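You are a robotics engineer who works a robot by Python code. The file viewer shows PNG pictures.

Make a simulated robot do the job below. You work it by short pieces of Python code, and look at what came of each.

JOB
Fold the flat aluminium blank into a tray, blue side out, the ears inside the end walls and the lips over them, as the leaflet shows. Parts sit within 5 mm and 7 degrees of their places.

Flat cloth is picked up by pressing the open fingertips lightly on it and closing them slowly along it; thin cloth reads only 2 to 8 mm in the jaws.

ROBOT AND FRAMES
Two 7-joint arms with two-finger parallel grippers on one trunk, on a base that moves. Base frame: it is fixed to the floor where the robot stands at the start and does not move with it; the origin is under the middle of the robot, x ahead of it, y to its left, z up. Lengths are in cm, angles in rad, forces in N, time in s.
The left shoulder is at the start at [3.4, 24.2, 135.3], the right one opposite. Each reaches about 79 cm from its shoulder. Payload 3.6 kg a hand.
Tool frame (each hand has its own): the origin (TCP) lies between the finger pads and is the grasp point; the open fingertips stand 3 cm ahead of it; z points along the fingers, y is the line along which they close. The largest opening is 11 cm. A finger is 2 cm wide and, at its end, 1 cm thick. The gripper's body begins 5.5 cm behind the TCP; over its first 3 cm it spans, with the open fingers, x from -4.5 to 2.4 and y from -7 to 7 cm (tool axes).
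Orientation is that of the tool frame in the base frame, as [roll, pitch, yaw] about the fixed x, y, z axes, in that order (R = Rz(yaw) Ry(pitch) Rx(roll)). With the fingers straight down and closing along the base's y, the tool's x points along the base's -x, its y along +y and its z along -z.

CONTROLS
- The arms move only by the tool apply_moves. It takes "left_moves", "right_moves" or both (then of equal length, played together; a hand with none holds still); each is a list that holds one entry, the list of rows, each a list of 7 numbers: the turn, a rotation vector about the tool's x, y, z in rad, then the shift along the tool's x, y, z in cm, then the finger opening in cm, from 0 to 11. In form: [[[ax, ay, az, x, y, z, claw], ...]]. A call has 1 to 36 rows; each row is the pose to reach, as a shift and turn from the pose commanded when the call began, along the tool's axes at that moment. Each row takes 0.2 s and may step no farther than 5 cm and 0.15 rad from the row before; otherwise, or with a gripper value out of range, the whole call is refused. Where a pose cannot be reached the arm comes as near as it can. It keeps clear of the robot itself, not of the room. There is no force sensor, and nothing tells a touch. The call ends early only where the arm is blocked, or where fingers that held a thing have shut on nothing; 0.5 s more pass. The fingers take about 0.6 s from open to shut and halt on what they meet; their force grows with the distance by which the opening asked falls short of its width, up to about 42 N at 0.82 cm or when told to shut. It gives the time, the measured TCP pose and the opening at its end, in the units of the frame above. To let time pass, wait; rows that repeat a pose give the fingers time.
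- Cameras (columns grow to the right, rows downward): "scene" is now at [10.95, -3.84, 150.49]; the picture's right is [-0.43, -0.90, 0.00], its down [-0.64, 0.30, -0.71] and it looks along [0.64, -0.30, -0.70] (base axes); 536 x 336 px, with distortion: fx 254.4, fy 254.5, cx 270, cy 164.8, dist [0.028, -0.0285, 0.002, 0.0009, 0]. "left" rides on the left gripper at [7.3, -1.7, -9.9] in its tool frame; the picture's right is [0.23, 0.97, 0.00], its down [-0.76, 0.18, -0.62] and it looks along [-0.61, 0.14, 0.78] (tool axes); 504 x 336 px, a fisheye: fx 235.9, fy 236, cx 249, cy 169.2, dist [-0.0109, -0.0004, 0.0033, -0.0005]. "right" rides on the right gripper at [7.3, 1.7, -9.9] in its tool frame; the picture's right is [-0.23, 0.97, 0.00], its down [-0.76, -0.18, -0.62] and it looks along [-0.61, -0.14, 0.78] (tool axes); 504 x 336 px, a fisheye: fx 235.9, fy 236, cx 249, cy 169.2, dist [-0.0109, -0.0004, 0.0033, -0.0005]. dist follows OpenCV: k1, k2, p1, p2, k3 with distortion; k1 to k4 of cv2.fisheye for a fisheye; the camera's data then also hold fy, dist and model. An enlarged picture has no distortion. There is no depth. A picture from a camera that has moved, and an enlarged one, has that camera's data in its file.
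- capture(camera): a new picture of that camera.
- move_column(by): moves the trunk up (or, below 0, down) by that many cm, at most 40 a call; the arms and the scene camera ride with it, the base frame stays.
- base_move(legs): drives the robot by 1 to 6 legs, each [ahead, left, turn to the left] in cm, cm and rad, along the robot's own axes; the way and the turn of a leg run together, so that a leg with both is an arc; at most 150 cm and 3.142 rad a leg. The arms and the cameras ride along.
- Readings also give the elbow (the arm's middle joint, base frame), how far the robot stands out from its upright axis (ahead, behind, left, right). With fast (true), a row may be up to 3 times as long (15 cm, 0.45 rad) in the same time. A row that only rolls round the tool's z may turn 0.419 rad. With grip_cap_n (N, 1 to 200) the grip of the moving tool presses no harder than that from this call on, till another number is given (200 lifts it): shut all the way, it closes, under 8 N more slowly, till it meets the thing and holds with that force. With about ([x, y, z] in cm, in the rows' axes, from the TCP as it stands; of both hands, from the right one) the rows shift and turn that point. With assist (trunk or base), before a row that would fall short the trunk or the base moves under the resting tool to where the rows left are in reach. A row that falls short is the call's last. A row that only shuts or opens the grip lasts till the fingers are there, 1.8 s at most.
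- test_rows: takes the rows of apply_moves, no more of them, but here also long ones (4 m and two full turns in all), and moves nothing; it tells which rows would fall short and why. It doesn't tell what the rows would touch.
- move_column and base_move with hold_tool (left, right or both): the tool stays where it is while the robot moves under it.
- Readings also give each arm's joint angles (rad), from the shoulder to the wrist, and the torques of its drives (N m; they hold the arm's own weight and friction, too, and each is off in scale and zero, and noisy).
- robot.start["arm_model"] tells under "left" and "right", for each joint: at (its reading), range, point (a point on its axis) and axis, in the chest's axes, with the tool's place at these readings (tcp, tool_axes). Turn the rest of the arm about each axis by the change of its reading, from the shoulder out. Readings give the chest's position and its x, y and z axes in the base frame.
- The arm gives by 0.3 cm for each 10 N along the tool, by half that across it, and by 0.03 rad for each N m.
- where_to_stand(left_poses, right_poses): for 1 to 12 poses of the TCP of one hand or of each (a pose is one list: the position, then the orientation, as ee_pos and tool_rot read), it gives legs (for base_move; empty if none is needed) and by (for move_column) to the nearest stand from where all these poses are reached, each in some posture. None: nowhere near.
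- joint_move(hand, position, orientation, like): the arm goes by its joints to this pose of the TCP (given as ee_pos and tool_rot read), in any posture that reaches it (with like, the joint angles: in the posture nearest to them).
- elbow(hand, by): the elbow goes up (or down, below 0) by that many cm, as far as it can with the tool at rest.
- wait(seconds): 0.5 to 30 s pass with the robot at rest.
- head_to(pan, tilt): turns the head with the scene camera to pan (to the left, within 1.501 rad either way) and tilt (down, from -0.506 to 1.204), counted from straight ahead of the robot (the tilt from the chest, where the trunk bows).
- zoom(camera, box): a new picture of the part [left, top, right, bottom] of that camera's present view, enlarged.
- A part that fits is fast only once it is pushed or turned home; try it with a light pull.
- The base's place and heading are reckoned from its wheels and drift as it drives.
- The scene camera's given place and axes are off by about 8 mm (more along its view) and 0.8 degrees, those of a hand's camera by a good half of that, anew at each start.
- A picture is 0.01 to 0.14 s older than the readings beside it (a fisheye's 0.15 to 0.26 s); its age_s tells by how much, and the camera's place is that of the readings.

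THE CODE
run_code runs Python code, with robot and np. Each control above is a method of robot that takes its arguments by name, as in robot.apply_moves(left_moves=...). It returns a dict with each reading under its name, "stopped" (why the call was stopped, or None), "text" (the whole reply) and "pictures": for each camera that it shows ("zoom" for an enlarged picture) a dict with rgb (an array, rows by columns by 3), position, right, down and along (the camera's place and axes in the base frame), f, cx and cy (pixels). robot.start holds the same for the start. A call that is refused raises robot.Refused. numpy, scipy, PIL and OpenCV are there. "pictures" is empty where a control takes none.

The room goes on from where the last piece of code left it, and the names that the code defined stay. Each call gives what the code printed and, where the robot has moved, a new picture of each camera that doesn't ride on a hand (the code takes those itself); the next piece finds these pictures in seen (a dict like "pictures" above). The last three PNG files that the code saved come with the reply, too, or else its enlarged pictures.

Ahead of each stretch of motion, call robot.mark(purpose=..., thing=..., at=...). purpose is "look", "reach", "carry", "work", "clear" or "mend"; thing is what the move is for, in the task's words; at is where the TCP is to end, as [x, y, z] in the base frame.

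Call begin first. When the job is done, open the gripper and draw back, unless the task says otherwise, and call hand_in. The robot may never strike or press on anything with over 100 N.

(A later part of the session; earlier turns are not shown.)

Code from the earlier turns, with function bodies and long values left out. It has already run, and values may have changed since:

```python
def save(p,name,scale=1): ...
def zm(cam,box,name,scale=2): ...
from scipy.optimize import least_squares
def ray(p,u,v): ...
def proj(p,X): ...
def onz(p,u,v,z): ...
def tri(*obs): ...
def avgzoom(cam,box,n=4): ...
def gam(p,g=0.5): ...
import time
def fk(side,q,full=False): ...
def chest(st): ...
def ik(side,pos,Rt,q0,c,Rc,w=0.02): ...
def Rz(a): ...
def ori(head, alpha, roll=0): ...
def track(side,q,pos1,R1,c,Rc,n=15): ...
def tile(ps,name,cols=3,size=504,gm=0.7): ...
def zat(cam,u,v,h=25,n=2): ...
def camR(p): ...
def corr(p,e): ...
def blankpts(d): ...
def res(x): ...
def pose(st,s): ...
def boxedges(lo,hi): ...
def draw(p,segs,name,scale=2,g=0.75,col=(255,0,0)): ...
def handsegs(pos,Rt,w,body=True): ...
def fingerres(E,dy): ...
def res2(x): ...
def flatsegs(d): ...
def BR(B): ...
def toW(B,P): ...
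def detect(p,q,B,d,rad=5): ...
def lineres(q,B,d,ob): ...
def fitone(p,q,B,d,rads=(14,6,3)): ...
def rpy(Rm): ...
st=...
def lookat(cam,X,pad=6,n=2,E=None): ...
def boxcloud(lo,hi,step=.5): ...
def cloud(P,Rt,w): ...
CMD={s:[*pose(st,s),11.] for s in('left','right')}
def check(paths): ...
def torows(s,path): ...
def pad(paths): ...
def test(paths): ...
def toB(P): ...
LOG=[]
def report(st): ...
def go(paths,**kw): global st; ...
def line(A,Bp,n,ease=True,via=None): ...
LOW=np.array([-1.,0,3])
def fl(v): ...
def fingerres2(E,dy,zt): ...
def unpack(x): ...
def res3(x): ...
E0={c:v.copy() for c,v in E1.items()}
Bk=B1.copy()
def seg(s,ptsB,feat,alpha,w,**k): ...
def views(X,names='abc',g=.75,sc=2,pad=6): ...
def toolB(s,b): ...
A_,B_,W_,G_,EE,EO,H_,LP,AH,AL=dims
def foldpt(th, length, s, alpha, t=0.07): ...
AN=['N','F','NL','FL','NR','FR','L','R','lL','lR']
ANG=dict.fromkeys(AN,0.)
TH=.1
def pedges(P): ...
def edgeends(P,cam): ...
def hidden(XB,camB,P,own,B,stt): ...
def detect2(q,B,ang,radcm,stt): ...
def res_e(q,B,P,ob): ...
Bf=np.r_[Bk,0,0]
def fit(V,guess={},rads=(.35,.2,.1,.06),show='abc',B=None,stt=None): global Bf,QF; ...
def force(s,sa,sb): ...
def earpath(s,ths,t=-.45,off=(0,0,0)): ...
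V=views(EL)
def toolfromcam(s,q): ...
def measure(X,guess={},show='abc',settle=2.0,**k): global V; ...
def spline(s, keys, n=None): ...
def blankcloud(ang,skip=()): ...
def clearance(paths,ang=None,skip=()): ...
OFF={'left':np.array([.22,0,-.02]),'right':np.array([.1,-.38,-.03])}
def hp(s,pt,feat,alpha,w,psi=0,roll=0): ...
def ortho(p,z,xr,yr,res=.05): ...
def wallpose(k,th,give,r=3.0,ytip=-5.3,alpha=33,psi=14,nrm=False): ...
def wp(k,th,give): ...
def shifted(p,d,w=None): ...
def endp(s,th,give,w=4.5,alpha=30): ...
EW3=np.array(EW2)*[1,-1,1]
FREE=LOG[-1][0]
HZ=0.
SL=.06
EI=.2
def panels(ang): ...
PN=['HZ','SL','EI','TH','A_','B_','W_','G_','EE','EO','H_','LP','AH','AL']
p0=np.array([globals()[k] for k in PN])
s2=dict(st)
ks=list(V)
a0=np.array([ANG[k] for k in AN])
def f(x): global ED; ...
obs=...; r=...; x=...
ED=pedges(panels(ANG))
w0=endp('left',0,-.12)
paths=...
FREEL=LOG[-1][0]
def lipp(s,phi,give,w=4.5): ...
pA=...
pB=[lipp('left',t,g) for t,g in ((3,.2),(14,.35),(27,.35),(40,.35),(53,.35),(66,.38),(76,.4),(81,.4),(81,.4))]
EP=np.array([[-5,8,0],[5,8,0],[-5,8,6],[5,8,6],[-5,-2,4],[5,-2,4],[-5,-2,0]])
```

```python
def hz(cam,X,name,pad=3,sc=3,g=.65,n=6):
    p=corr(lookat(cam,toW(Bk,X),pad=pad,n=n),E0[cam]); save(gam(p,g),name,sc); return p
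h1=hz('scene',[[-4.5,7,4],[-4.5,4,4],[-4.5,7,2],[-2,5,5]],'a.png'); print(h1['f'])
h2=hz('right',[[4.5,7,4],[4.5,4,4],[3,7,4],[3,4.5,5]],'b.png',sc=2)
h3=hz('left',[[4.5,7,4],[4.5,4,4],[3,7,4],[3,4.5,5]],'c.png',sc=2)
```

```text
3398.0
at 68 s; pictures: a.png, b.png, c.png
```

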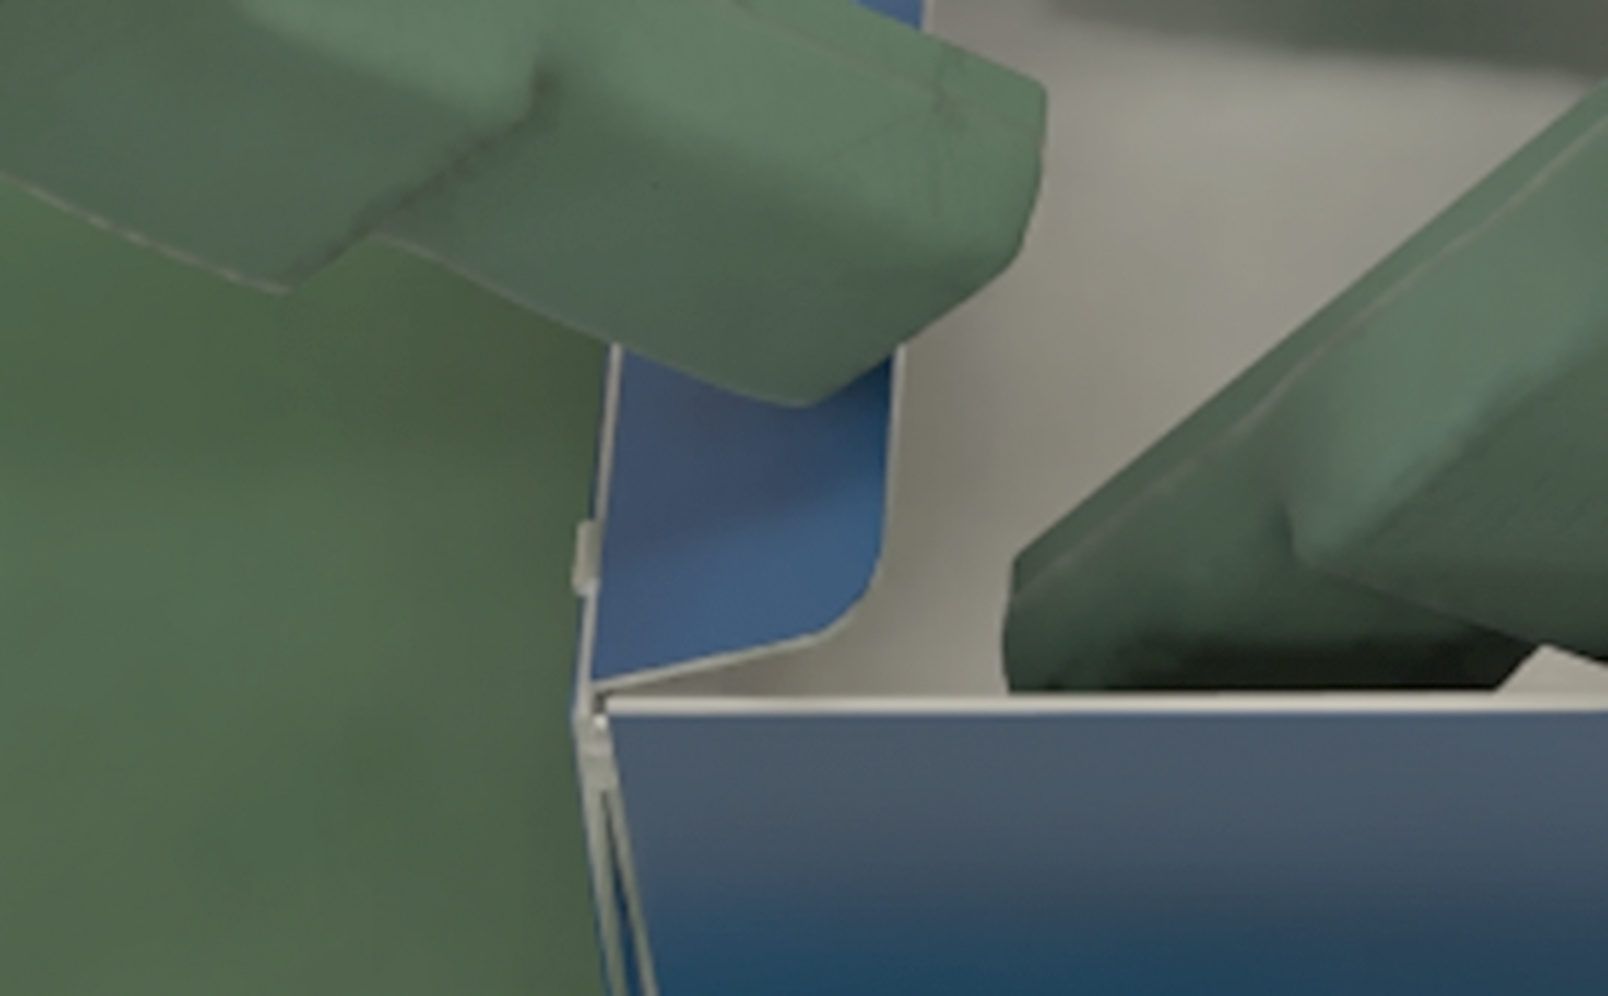

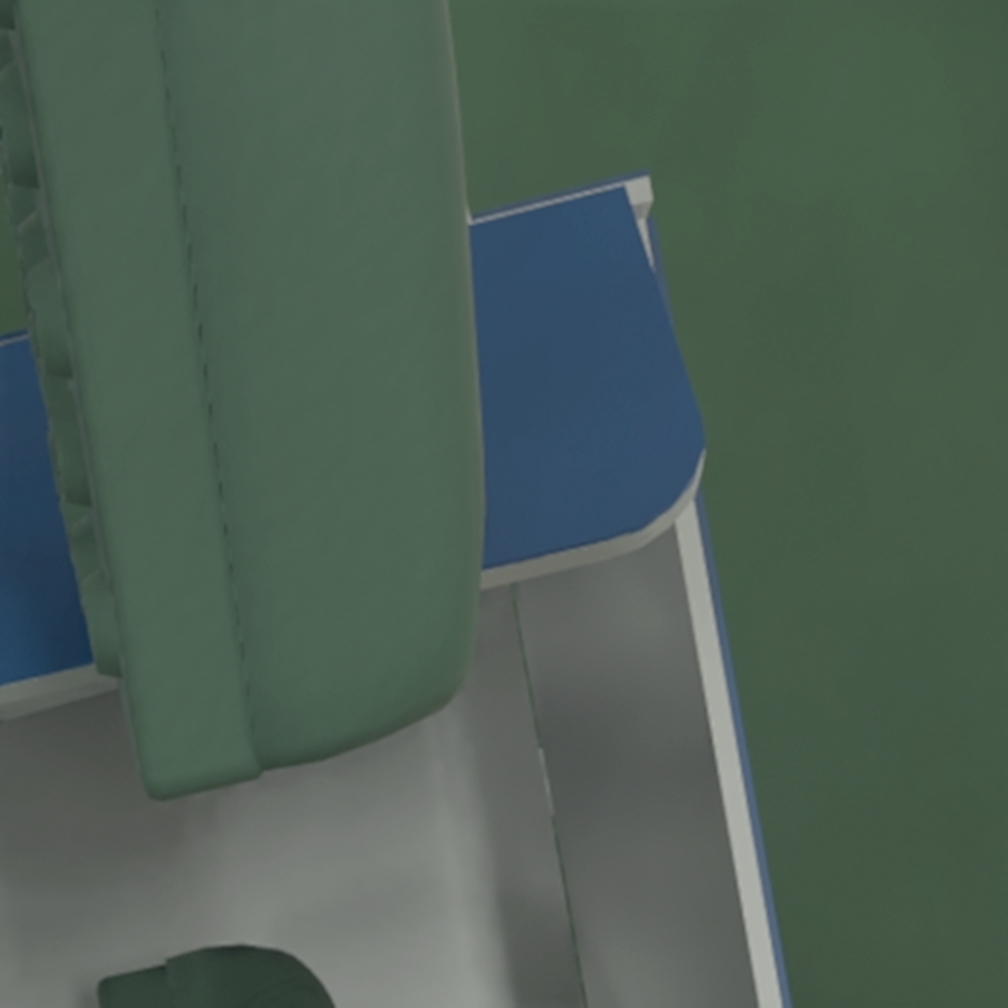

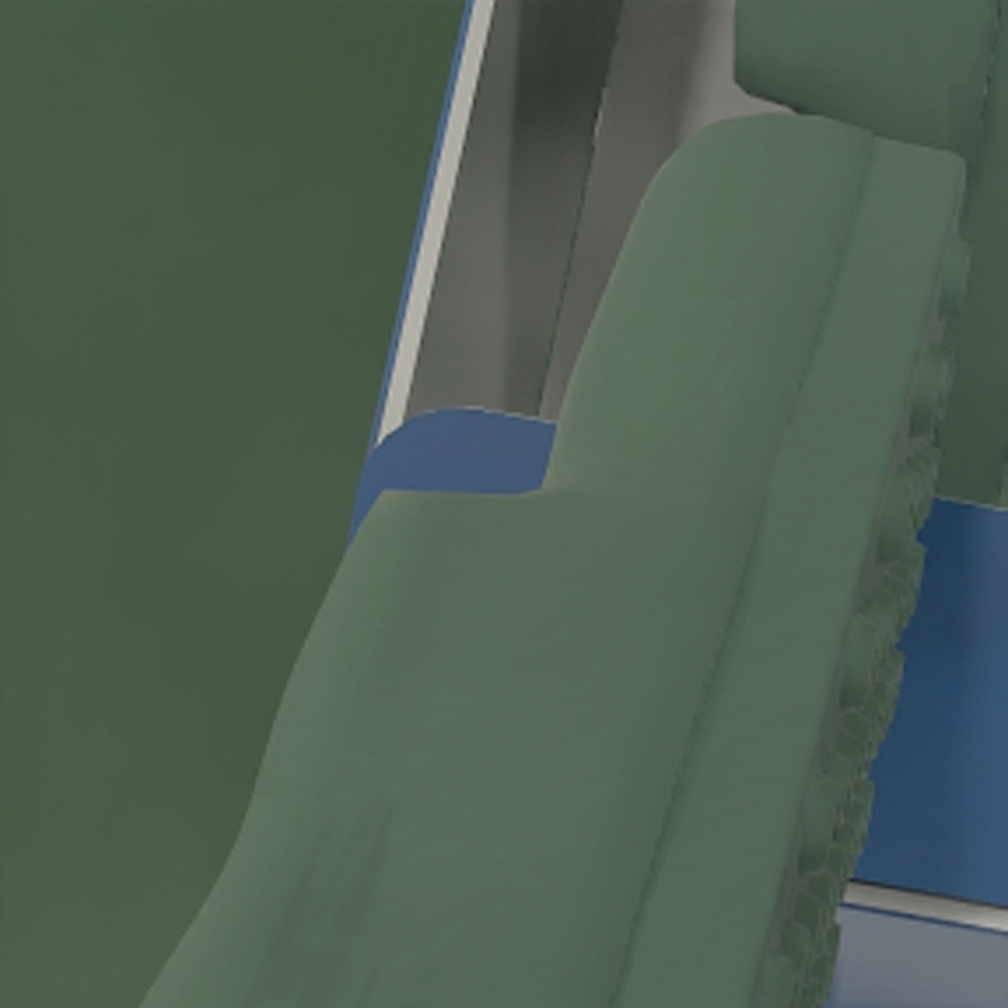

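```python
def onX(p,u,v,X,sc=3):
    o,d=ray(p,(u+.5)/sc-.5,(v+.5)/sc-.5); o=toB(o); d=d@Rz(Bk[3]); return o+d*(X-o[0])/d[0]
def slope(p,a,b,X=-4.4,sc=3):
    A=onX(p,*a,X,sc);Bb=onX(p,*b,X,sc); return round(float(np.degrees(np.arctan2(Bb[2]-A[2],abs(Bb[1]-A[1])))),1)
print(slope(h1,(592,683),(815,632)),slope(h1,(610,715),(1600,710)))
c0=CMD['left']; pl=[shifted(c0,d) for d in ([0,-.02,-.22],[0,0,-.42],[0,0,-.42])]
robot.mark(purpose='work',thing='left lip',at=fl(pl[-1][0]))
go({'left':pl}); time.sleep(2); print(force('left',FREEL,st),force('right',FREE,st))
h1=hz('scene',[[-4.5,7,4],[-4.5,4,4],[-4.5,7,2],[-2,5,5]],'a.png')
h2=hz('right',[[4.5,7,4],[4.5,4,4],[3,7,4],[3,4.5,5]],'b.png',sc=2)
```

```text
23.7 0.7
left tcpB [-0.013  7.361  6.724] err [0.117 0.156 0.629] rot [-0.012 -0.001 -0.001] w 4.4 q [1.381, 0.784, -1.672, 1.777, 2.204, -0.735, 2.358] tau [7.08, 1.57, 5.71, 0.21, -0.38, -0.67, -0.05]
right tcpB [-0.107  2.514  3.084] err [-0.027 -0.048  1.017] rot [ 0.014 -0.005 -0.001] w 3.99 q [1.487, 0.412, -1.815, 1.649, -1.749, 0.812, -0.634] tau [7.04, 0.81, -0.78, -1.31, -0.34, 1.13, -0.11]
stopped None chest [30.09, -31.44, 123.33] clock 69.0
[  2.02   -5.602 -14.259] [  0.192   4.985 -24.286]
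at 69 s; pictures: scene, a.png, b.png
```

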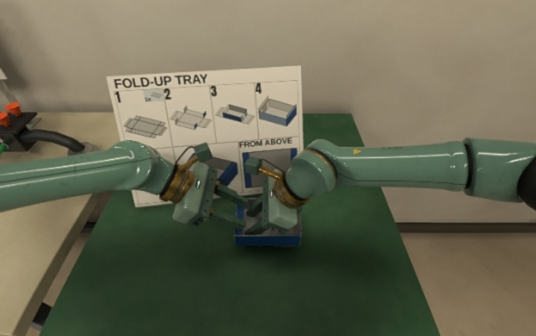

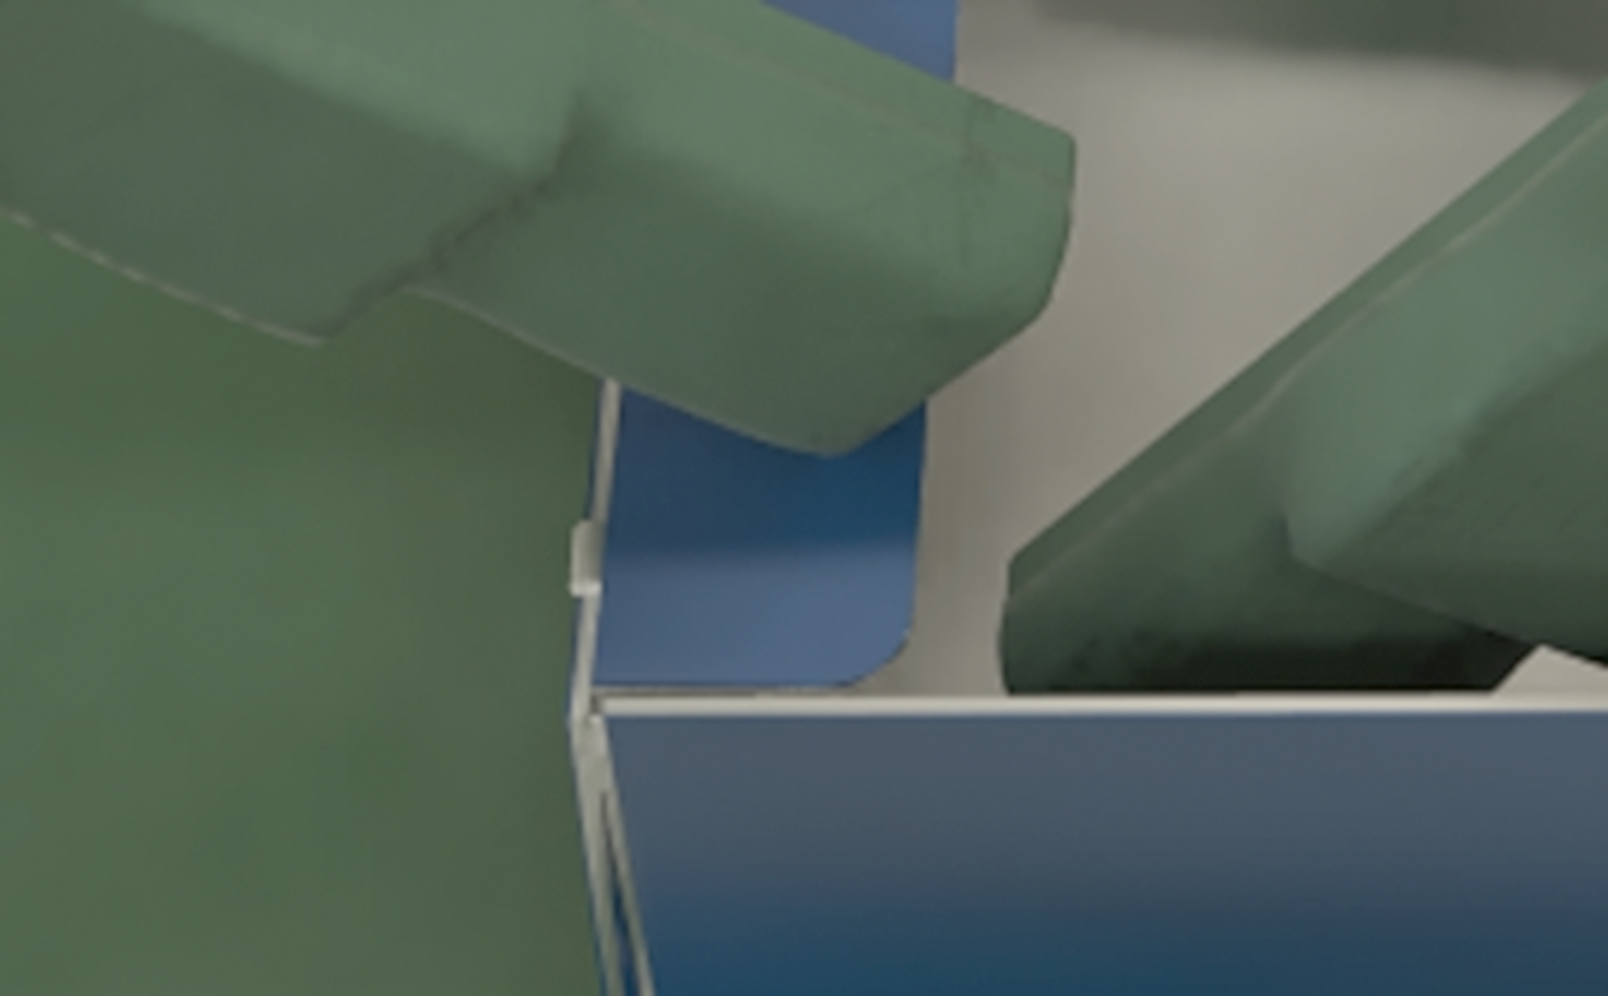

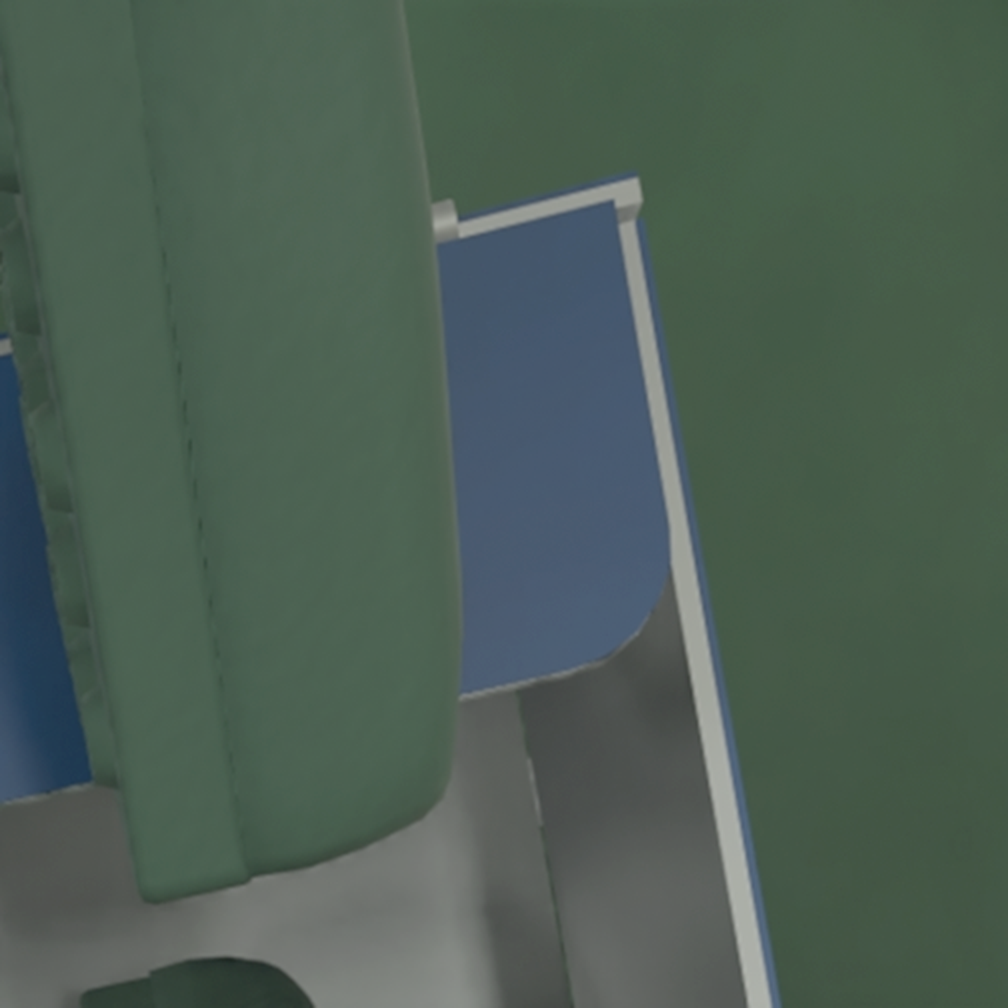

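```python
ANG.update(N=90,F=90,NL=91.5,FL=91,NR=92.4,FR=92.3,L=91.3,R=91,lL=90,lR=0); Bf=np.r_[toW(Bk,[-.03,.13,0]),Bk[3],0,0]
paths={'left':spline('left',[(1,shifted(CMD['left'],[0,.15,1.3])),(3,hp('left',[0,5.2,5.4],LOW,40,4.3)),(6,hp('left',[0,2.6,4.9],LOW,46,4)),(10,hp('left',[0,-1.8,2.4],LOW,55,4)),(12,hp('left',[0,-2.7,1.1],LOW,56,4))]),
'right':spline('right',[(1,CMD['right']),(3,hp('right',[0,3.0,.5],LOW,56,4)),(6,hp('right',[0,-1.5,5.2],LOW,49,4)),(9,hp('right',[0,-7.0,7.0],LOW,38,4.5)),(11,hp('right',[0,-8.1,5.9],LOW,34,4.5)),(12,hp('right',[0,-7.9,5.3],LOW,33,4.5))])}
ck=check(paths); print(ck); clearance(paths)
tr=robot.test_rows(**{s+'_moves':torows(s,v) for s,v in paths.items()})['text']; print(tr)
```

```text
{'hands': 0.98, 'left table': 4.26, 'left leaflet': 6.86, 'right table': 2.13, 'right leaflet': 7.49}
left to blank [0.8 1.3 1.5 1.5 1.8 1.7 1.5 1.4 1.4 1.1 0.8 0.8]
right to blank [0.  0.  0.6 0.9 1.4 1.9 2.5 1.7 1.5 1.5 1.3 0.8]
every row is in reach
at 69 s; pictures: scene
```

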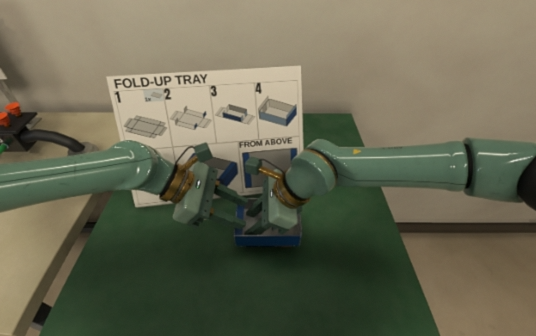

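```python
paths['left']=spline('left',[(1,shifted(CMD['left'],[0,.15,1.3])),(3,hp('left',[0,5.5,5.3],LOW,40,4.3)),(6,hp('left',[0,4.0,5.2],LOW,44,4)),(11,hp('left',[0,-1.8,2.4],LOW,55,4)),(13,hp('left',[0,-2.7,1.1],LOW,56,4))])
ck=check(paths); print(ck); clearance(paths); assert ck['hands']>1.7
robot.mark(purpose='reach',thing='right lip and floor of the tray',at=fl(paths['right'][-1][0]))
go(paths); FREE=LOG[-1][0]; keep=dict(ANG)
ET=np.array([[sx*5,sy*7,z] for sx in(-1,1) for sy in(-1,1) for z in(0,5.5)])
measure(ET,rads=(.3,.2,.1,.06)); ANG.update(keep)
```

```text
{'hands': 2.0, 'left table': 4.26, 'left leaflet': 6.86, 'right table': 2.13, 'right leaflet': 7.49}
left to blank [0.8 1.3 1.4 1.4 1.4 1.6 1.7 1.5 1.4 1.4 1.1 0.8 0.8]
right to blank [0.  0.  0.6 0.9 1.4 1.9 2.5 1.7 1.5 1.5 1.3 0.8]
left tcpB [ 0.092 -1.842  4.314] err [ 0.222 -0.131  0.117] rot [-0.004  0.005 -0.001] w 4.1 q [1.585, 0.401, -1.901, 1.67, 1.887, -0.756, 2.92] tau [11.99, 0.13, 10.7, 0.9, 0.07, 0.76, 0.1]
right tcpB [-0.14  -9.581  7.784] err [-0.06  -0.04  -0.009] rot [ 0.003 -0.004 -0.   ] w 4.45 q [1.239, 0.887, -1.499, 1.784, -1.206, 0.81, -1.382] tau [13.67, 3.33, 7.96, 0.4, 0.57, -0.06, 0.0]
stopped None chest [30.22, -31.42, 123.41] clock 73.1
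pose [-0.152  0.157  0.266] deg yaw,rx,ry [0.389 0.563 0.469] res 0.43
N=90.1(0.1) F=89.8(0.1) NL=90.4(0.6) FL=93.1(0.9) NR=93.0(0.2) FR=92.6(0.2) L=91.2(0.2) R=92.0(0.1) lL=92.3(0.4) lR=-2.3(0.2)
left upper tip [ 0.052 -4.341  2.2  ] lower tip [ 0.05  -2.7    1.055] cmd upper [-0.13  -4.218  2.268]
right upper tip [-0.113 -6.752  6.841] lower tip [-0.111 -7.832  5.157] cmd upper [-0.08  -6.481  6.997]
at 73 s; pictures: scene, a.png, b.png, c.png
```

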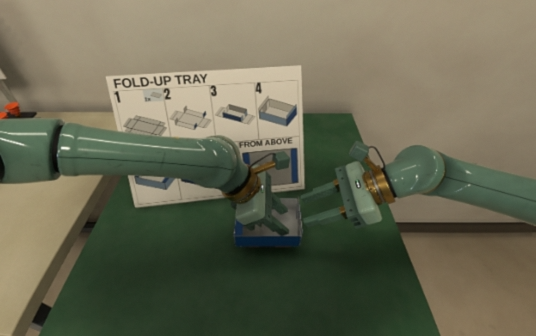

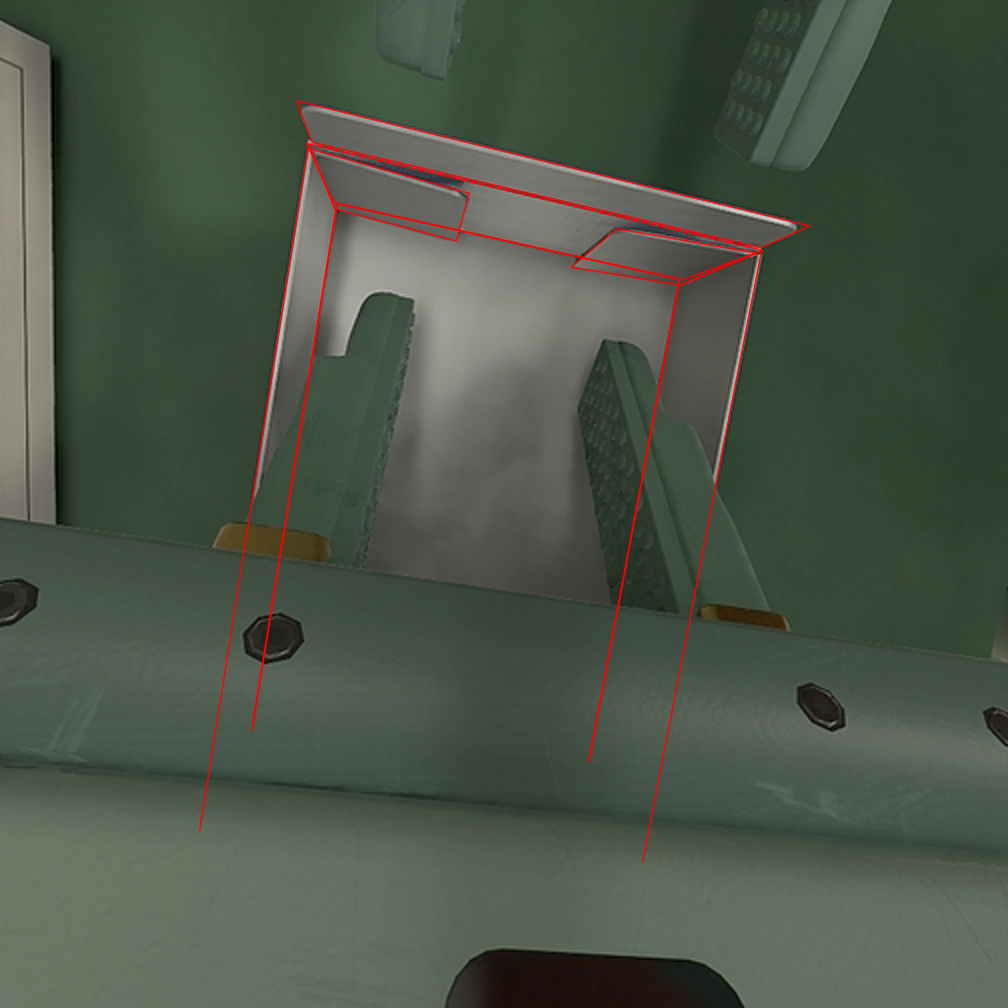

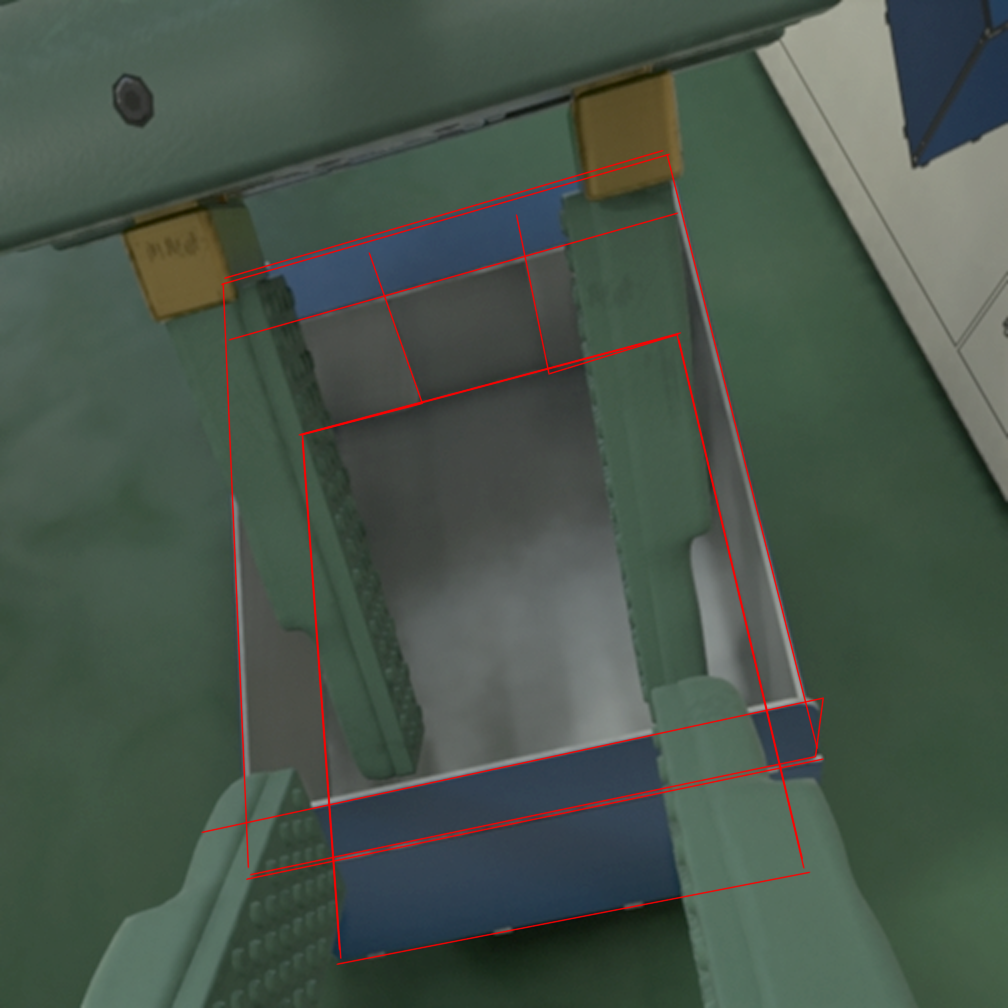

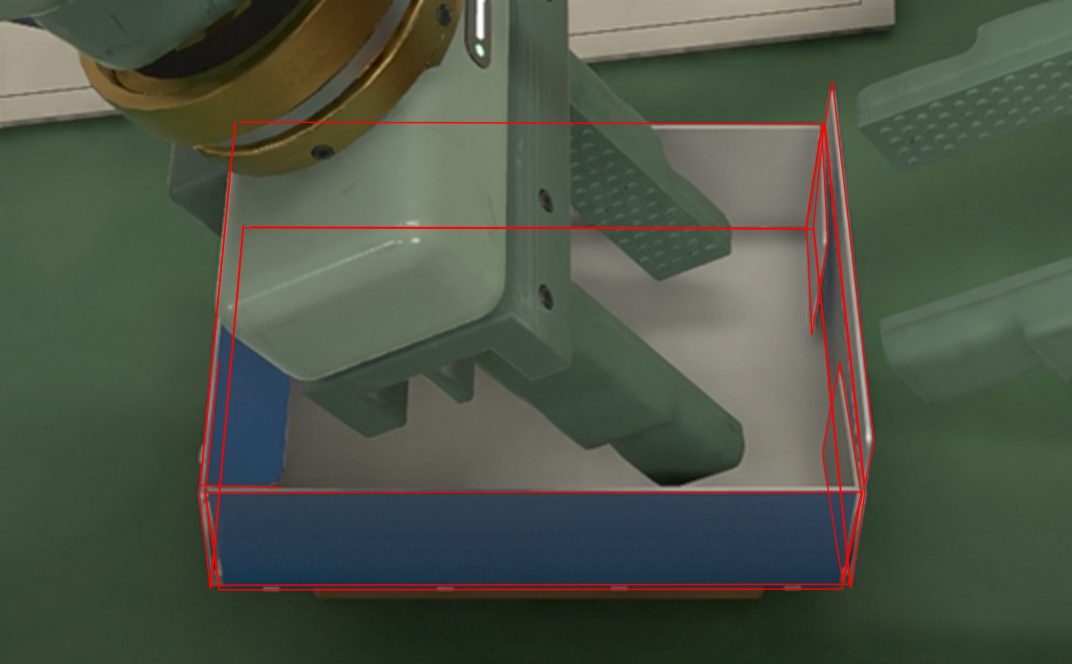

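```python
h3=hz('scene',[[-4.5,7,4],[-4.5,4,4],[-4.5,7,2],[-2,5,5]],'c.png')
OFF['right']=np.array([0,-.3,-.05]); OFF['left']=np.array([.17,-.13,-.02])
paths={'left':seg('left',[[0,-2.9,.5],[0,-3.0,.05],[0,-3.03,-.35],[0,-3.06,-.75],[0,-3.08,-1.05]],LOW,56,4),'right':spline('right',[(5,lipp('right',0,-.15))])}
robot.mark(purpose='reach',thing='right lip, with the floor held down',at=fl(paths['right'][-1][0]))
go(paths); FREER=LOG[-1][0]; print(force('left',FREE,st))
pB=[lipp('right',t,g) for t,g in ((3,.2),(14,.35),(27,.35),(40,.35),(53,.35),(66,.4),(76,.45),(82,.5),(82,.5))]
print(check({'right':pB}))
if not st['stopped']:
    robot.mark(purpose='work',thing='right lip',at=fl(pB[-1][0]))
    go({'right':pB}); time.sleep(2); print(force('right',FREER,st),force('left',FREE,st))
    RC=[[-4.5,-7,4],[-4.5,-4,4],[-4.5,-7,2],[-2,-5,5]]
    h1=hz('scene',RC,'a.png'); h2=hz('left',[[4.5,-7,4],[-4.5,-7,4],[0,-3,4]],'b.png',sc=2)
```

```text
left tcpB [-0.087 -2.105  3.034] err [ 0.083 -0.003  1.017] rot [-0.015 -0.001  0.   ] w 4.09 q [1.55, 0.389, -1.899, 1.644, 1.864, -0.731, 2.897] tau [5.62, 0.13, 0.54, -0.38, -0.46, -1.48, 0.1]
right tcpB [-0.092 -8.943  7.744] err [-0.092 -0.167  0.071] rot [ 0.001 -0.006 -0.001] w 4.45 q [1.241, 0.864, -1.504, 1.773, -1.216, 0.799, -1.363] tau [13.58, 3.06, 8.57, 0.51, 0.58, 0.02, 0.02]
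stopped None chest [30.06, -31.28, 123.4] clock 75.1
[ -0.544   0.256 -21.193]
{'hands': 2.22, 'right table': 6.81, 'right leaflet': 10.47}
left tcpB [-0.076 -2.096  3.034] err [0.094 0.006 1.017] rot [-0.014 -0.001  0.001] w 4.09 q [1.55, 0.389, -1.901, 1.642, 1.864, -0.731, 2.897] tau [5.33, -1.31, 1.17, 0.24, -0.34, -1.22, 0.1]
right tcpB [-0.1   -6.94   6.864] err [-0.1   -0.186  0.469] rot [ 0.003 -0.004  0.002] w 4.49 q [1.34, 0.791, -1.607, 1.78, -1.381, 0.789, -1.152] tau [11.3, 1.02, 4.97, -0.49, -0.27, -0.26, -0.01]
stopped None chest [30.01, -31.35, 123.33] clock 77.3
[  3.6     6.918 -11.609] [ -1.034  -1.972 -21.404]
at 77 s; pictures: scene, c.png, a.png, b.png
```

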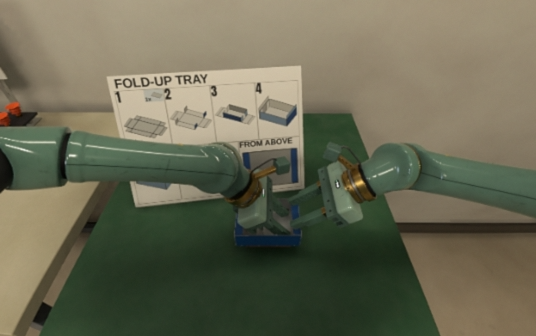

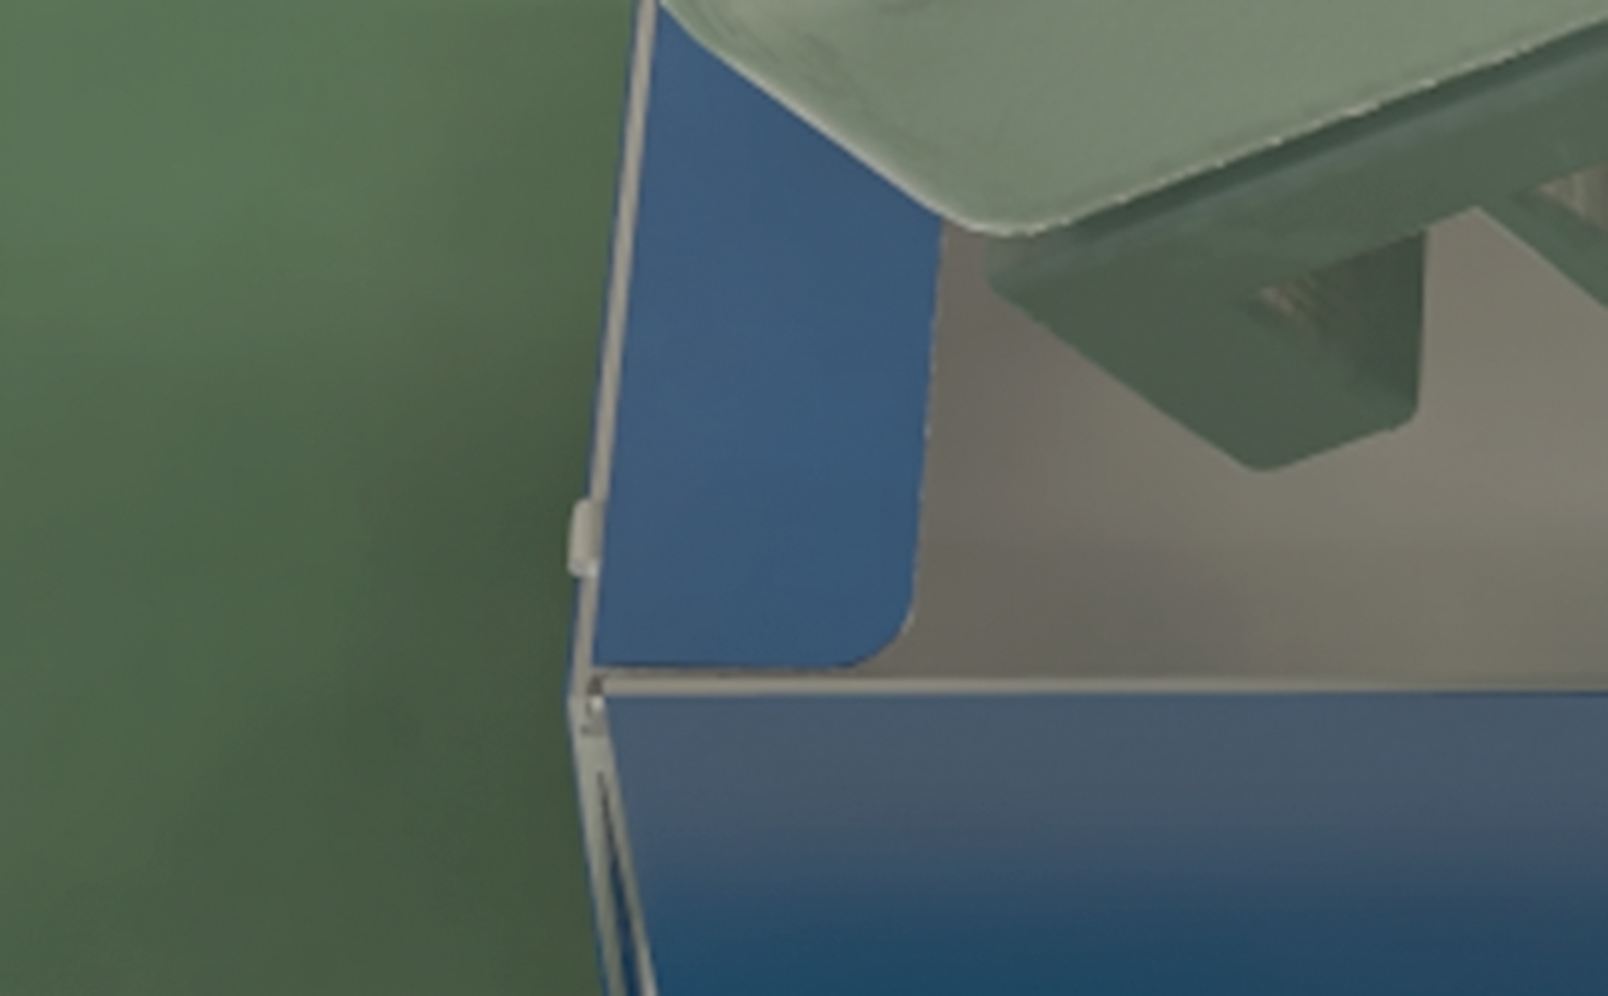

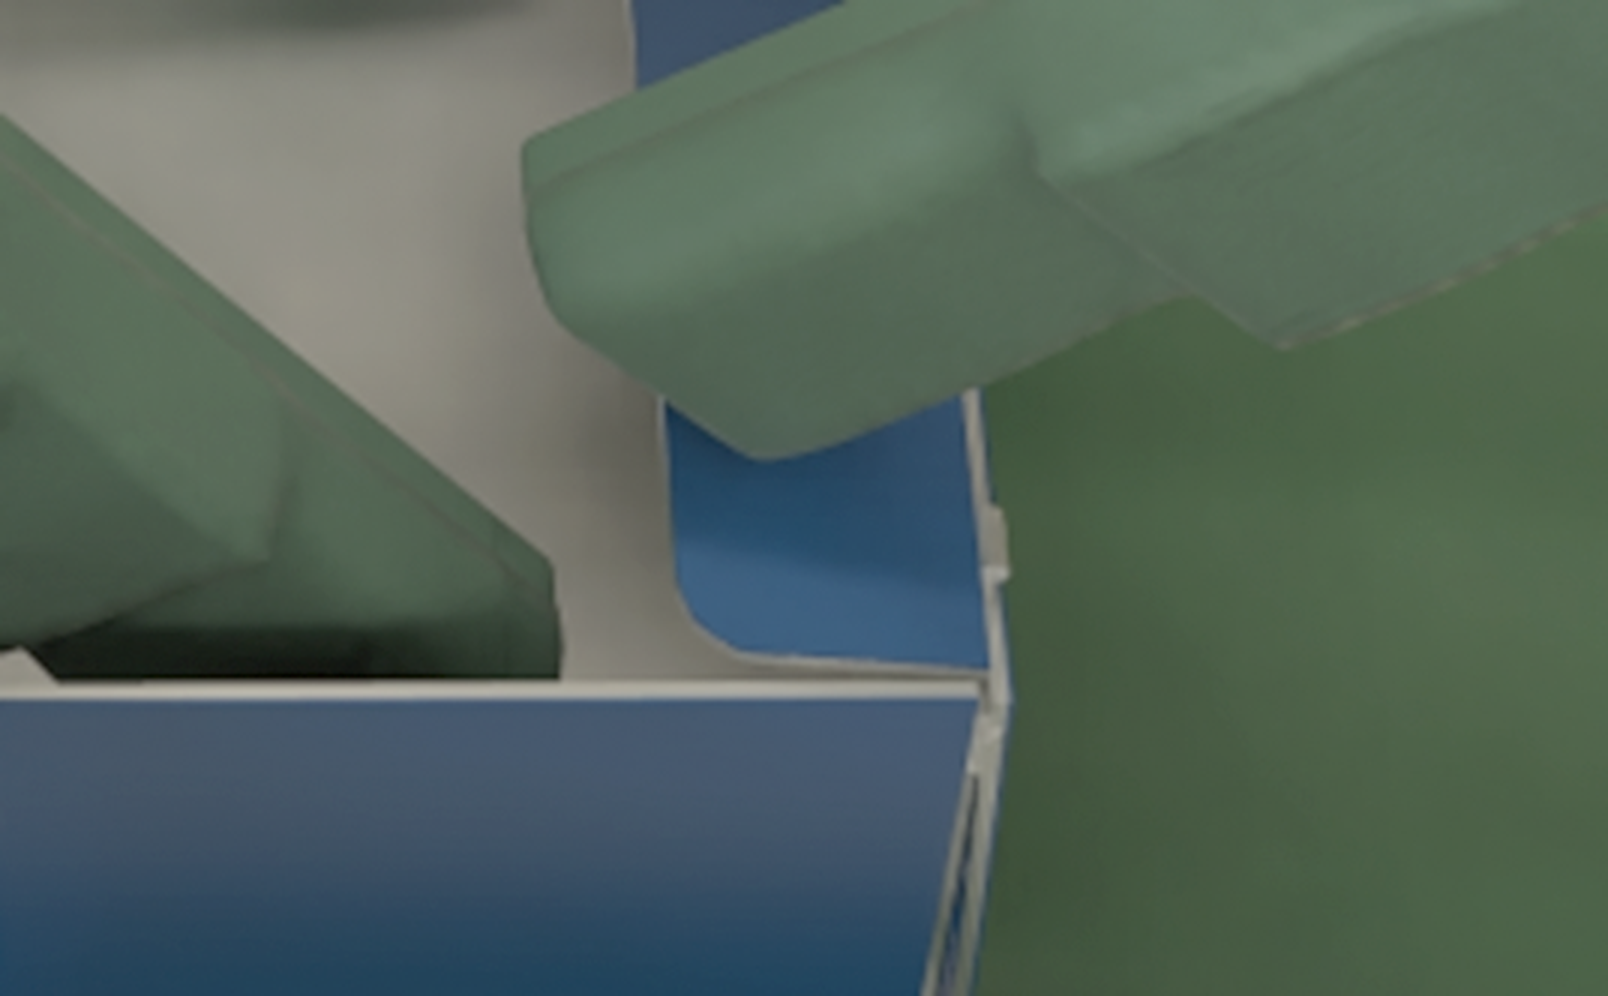

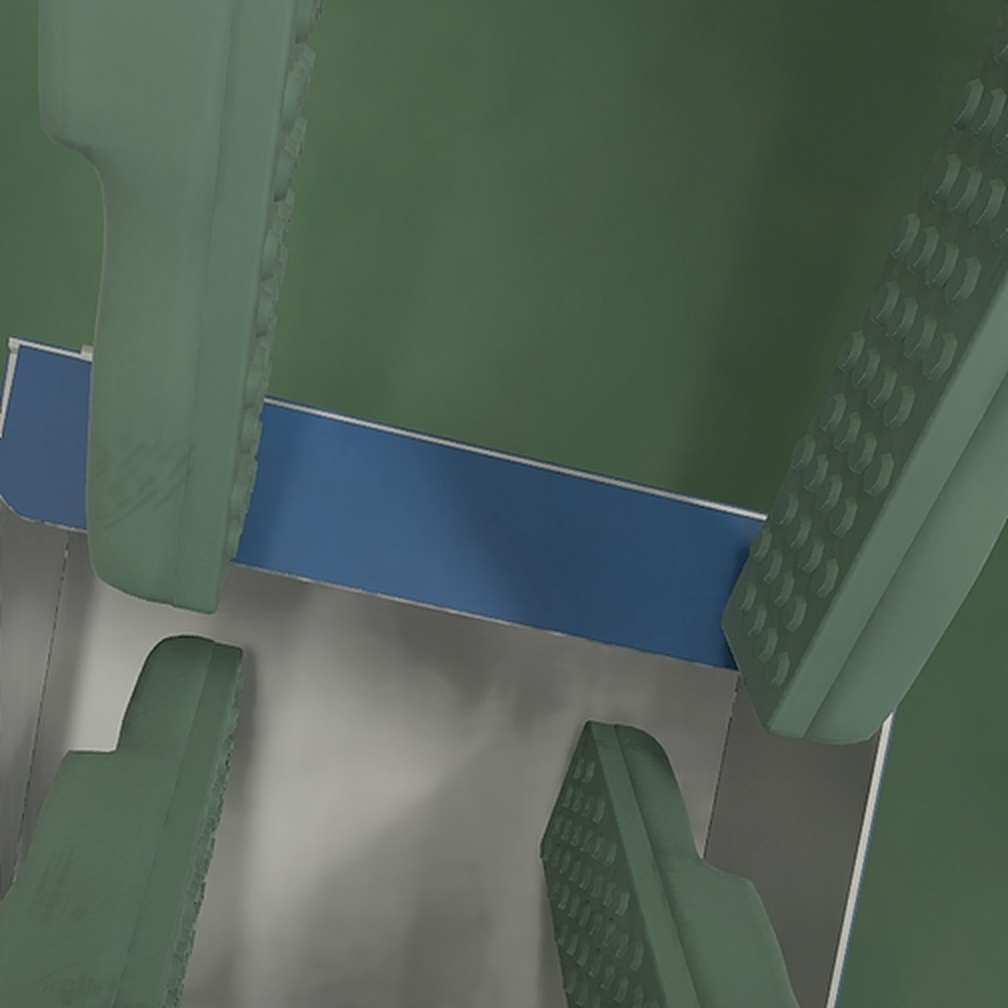

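```python
print(slope(h3,(594,664),(835,667)),slope(h3,(606,695),(1600,692)),slope(h1,(988,668),(750,653)),slope(h1,(975,698),(5,701)))
c0=CMD['right']; pl=[shifted(c0,d) for d in ([0,-.02,-.12],[0,-.02,-.12])]
robot.mark(purpose='work',thing='right lip',at=fl(pl[-1][0]))
go({'right':pl}); time.sleep(2); h1=hz('scene',RC,'a.png')
```

```text
-1.3 0.5 6.9 -0.5
left tcpB [-0.076 -2.096  3.034] err [0.094 0.006 1.017] rot [-0.014 -0.001  0.001] w 4.09 q [1.55, 0.389, -1.901, 1.642, 1.864, -0.731, 2.899] tau [5.54, -1.41, 1.11, 0.39, -0.22, -1.26, 0.03]
right tcpB [-0.099 -6.931  6.844] err [-0.099 -0.156  0.569] rot [ 0.003 -0.004  0.002] w 4.49 q [1.34, 0.791, -1.607, 1.78, -1.381, 0.789, -1.152] tau [10.44, 0.85, 4.86, -0.74, -0.15, -0.27, -0.08]
stopped None chest [30.01, -31.36, 123.33] clock 77.7
at 78 s; pictures: scene, a.png
```

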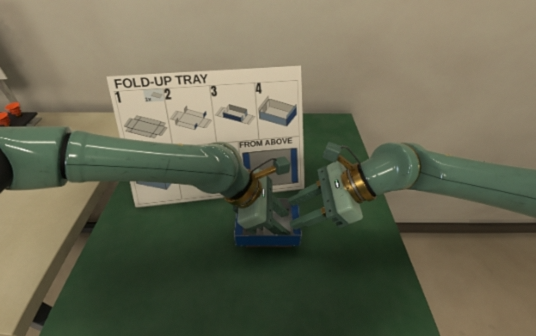

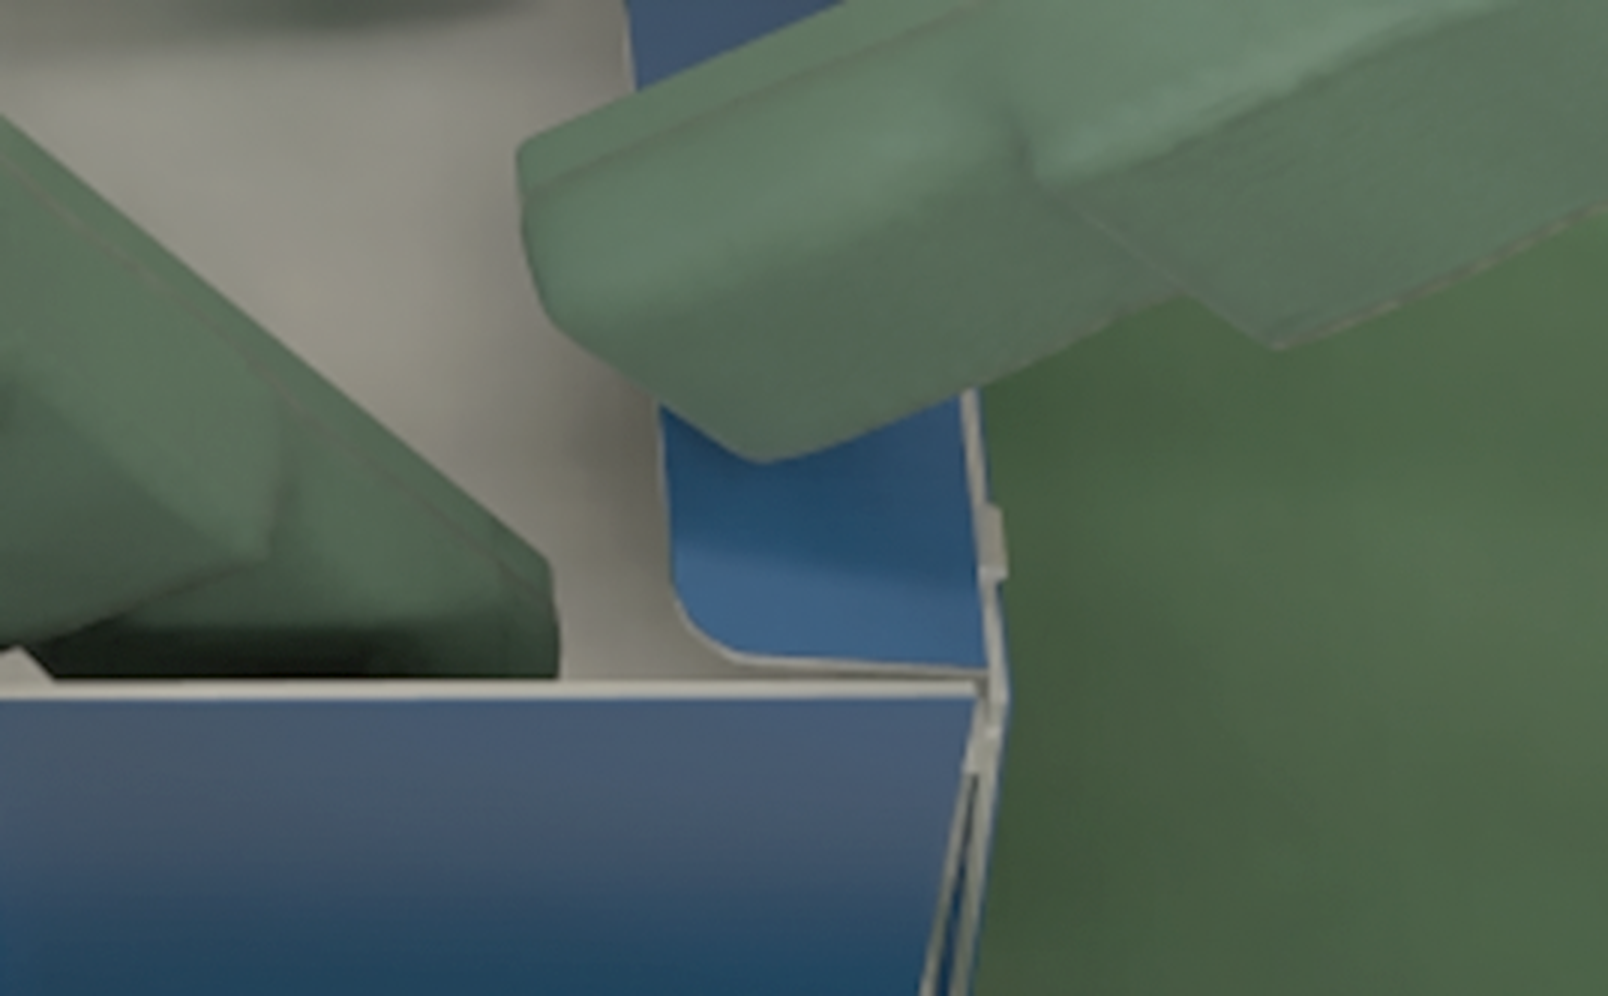

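```python
c0=CMD['right']; pl=[shifted(c0,d) for d in ([0,0,-.07],[0,0,-.07],[0,0,-.07])]
robot.mark(purpose='work',thing='right lip',at=fl(pl[-1][0]))
go({'right':pl}); time.sleep(2); print(force('right',FREER,st)); h1=hz('scene',RC,'a.png')
```

```text
left tcpB [-0.075 -2.086  3.024] err [0.095 0.016 1.007] rot [-0.017 -0.002  0.   ] w 4.09 q [1.55, 0.389, -1.901, 1.642, 1.862, -0.73, 2.899] tau [5.28, 0.01, 0.98, 0.15, -0.3, -1.42, -0.02]
right tcpB [ 0.02  -6.853  6.704] err [ 0.02  -0.078  0.499] rot [ 0.006 -0.005  0.001] w 4.47 q [1.335, 0.789, -1.606, 1.777, -1.379, 0.784, -1.155] tau [10.25, 2.6, 3.9, -0.97, -0.41, 0.2, -0.04]
stopped None chest [30.03, -31.3, 123.33] clock 78.4
[  2.105   3.514 -12.405]
at 78 s; pictures: scene, a.png
```

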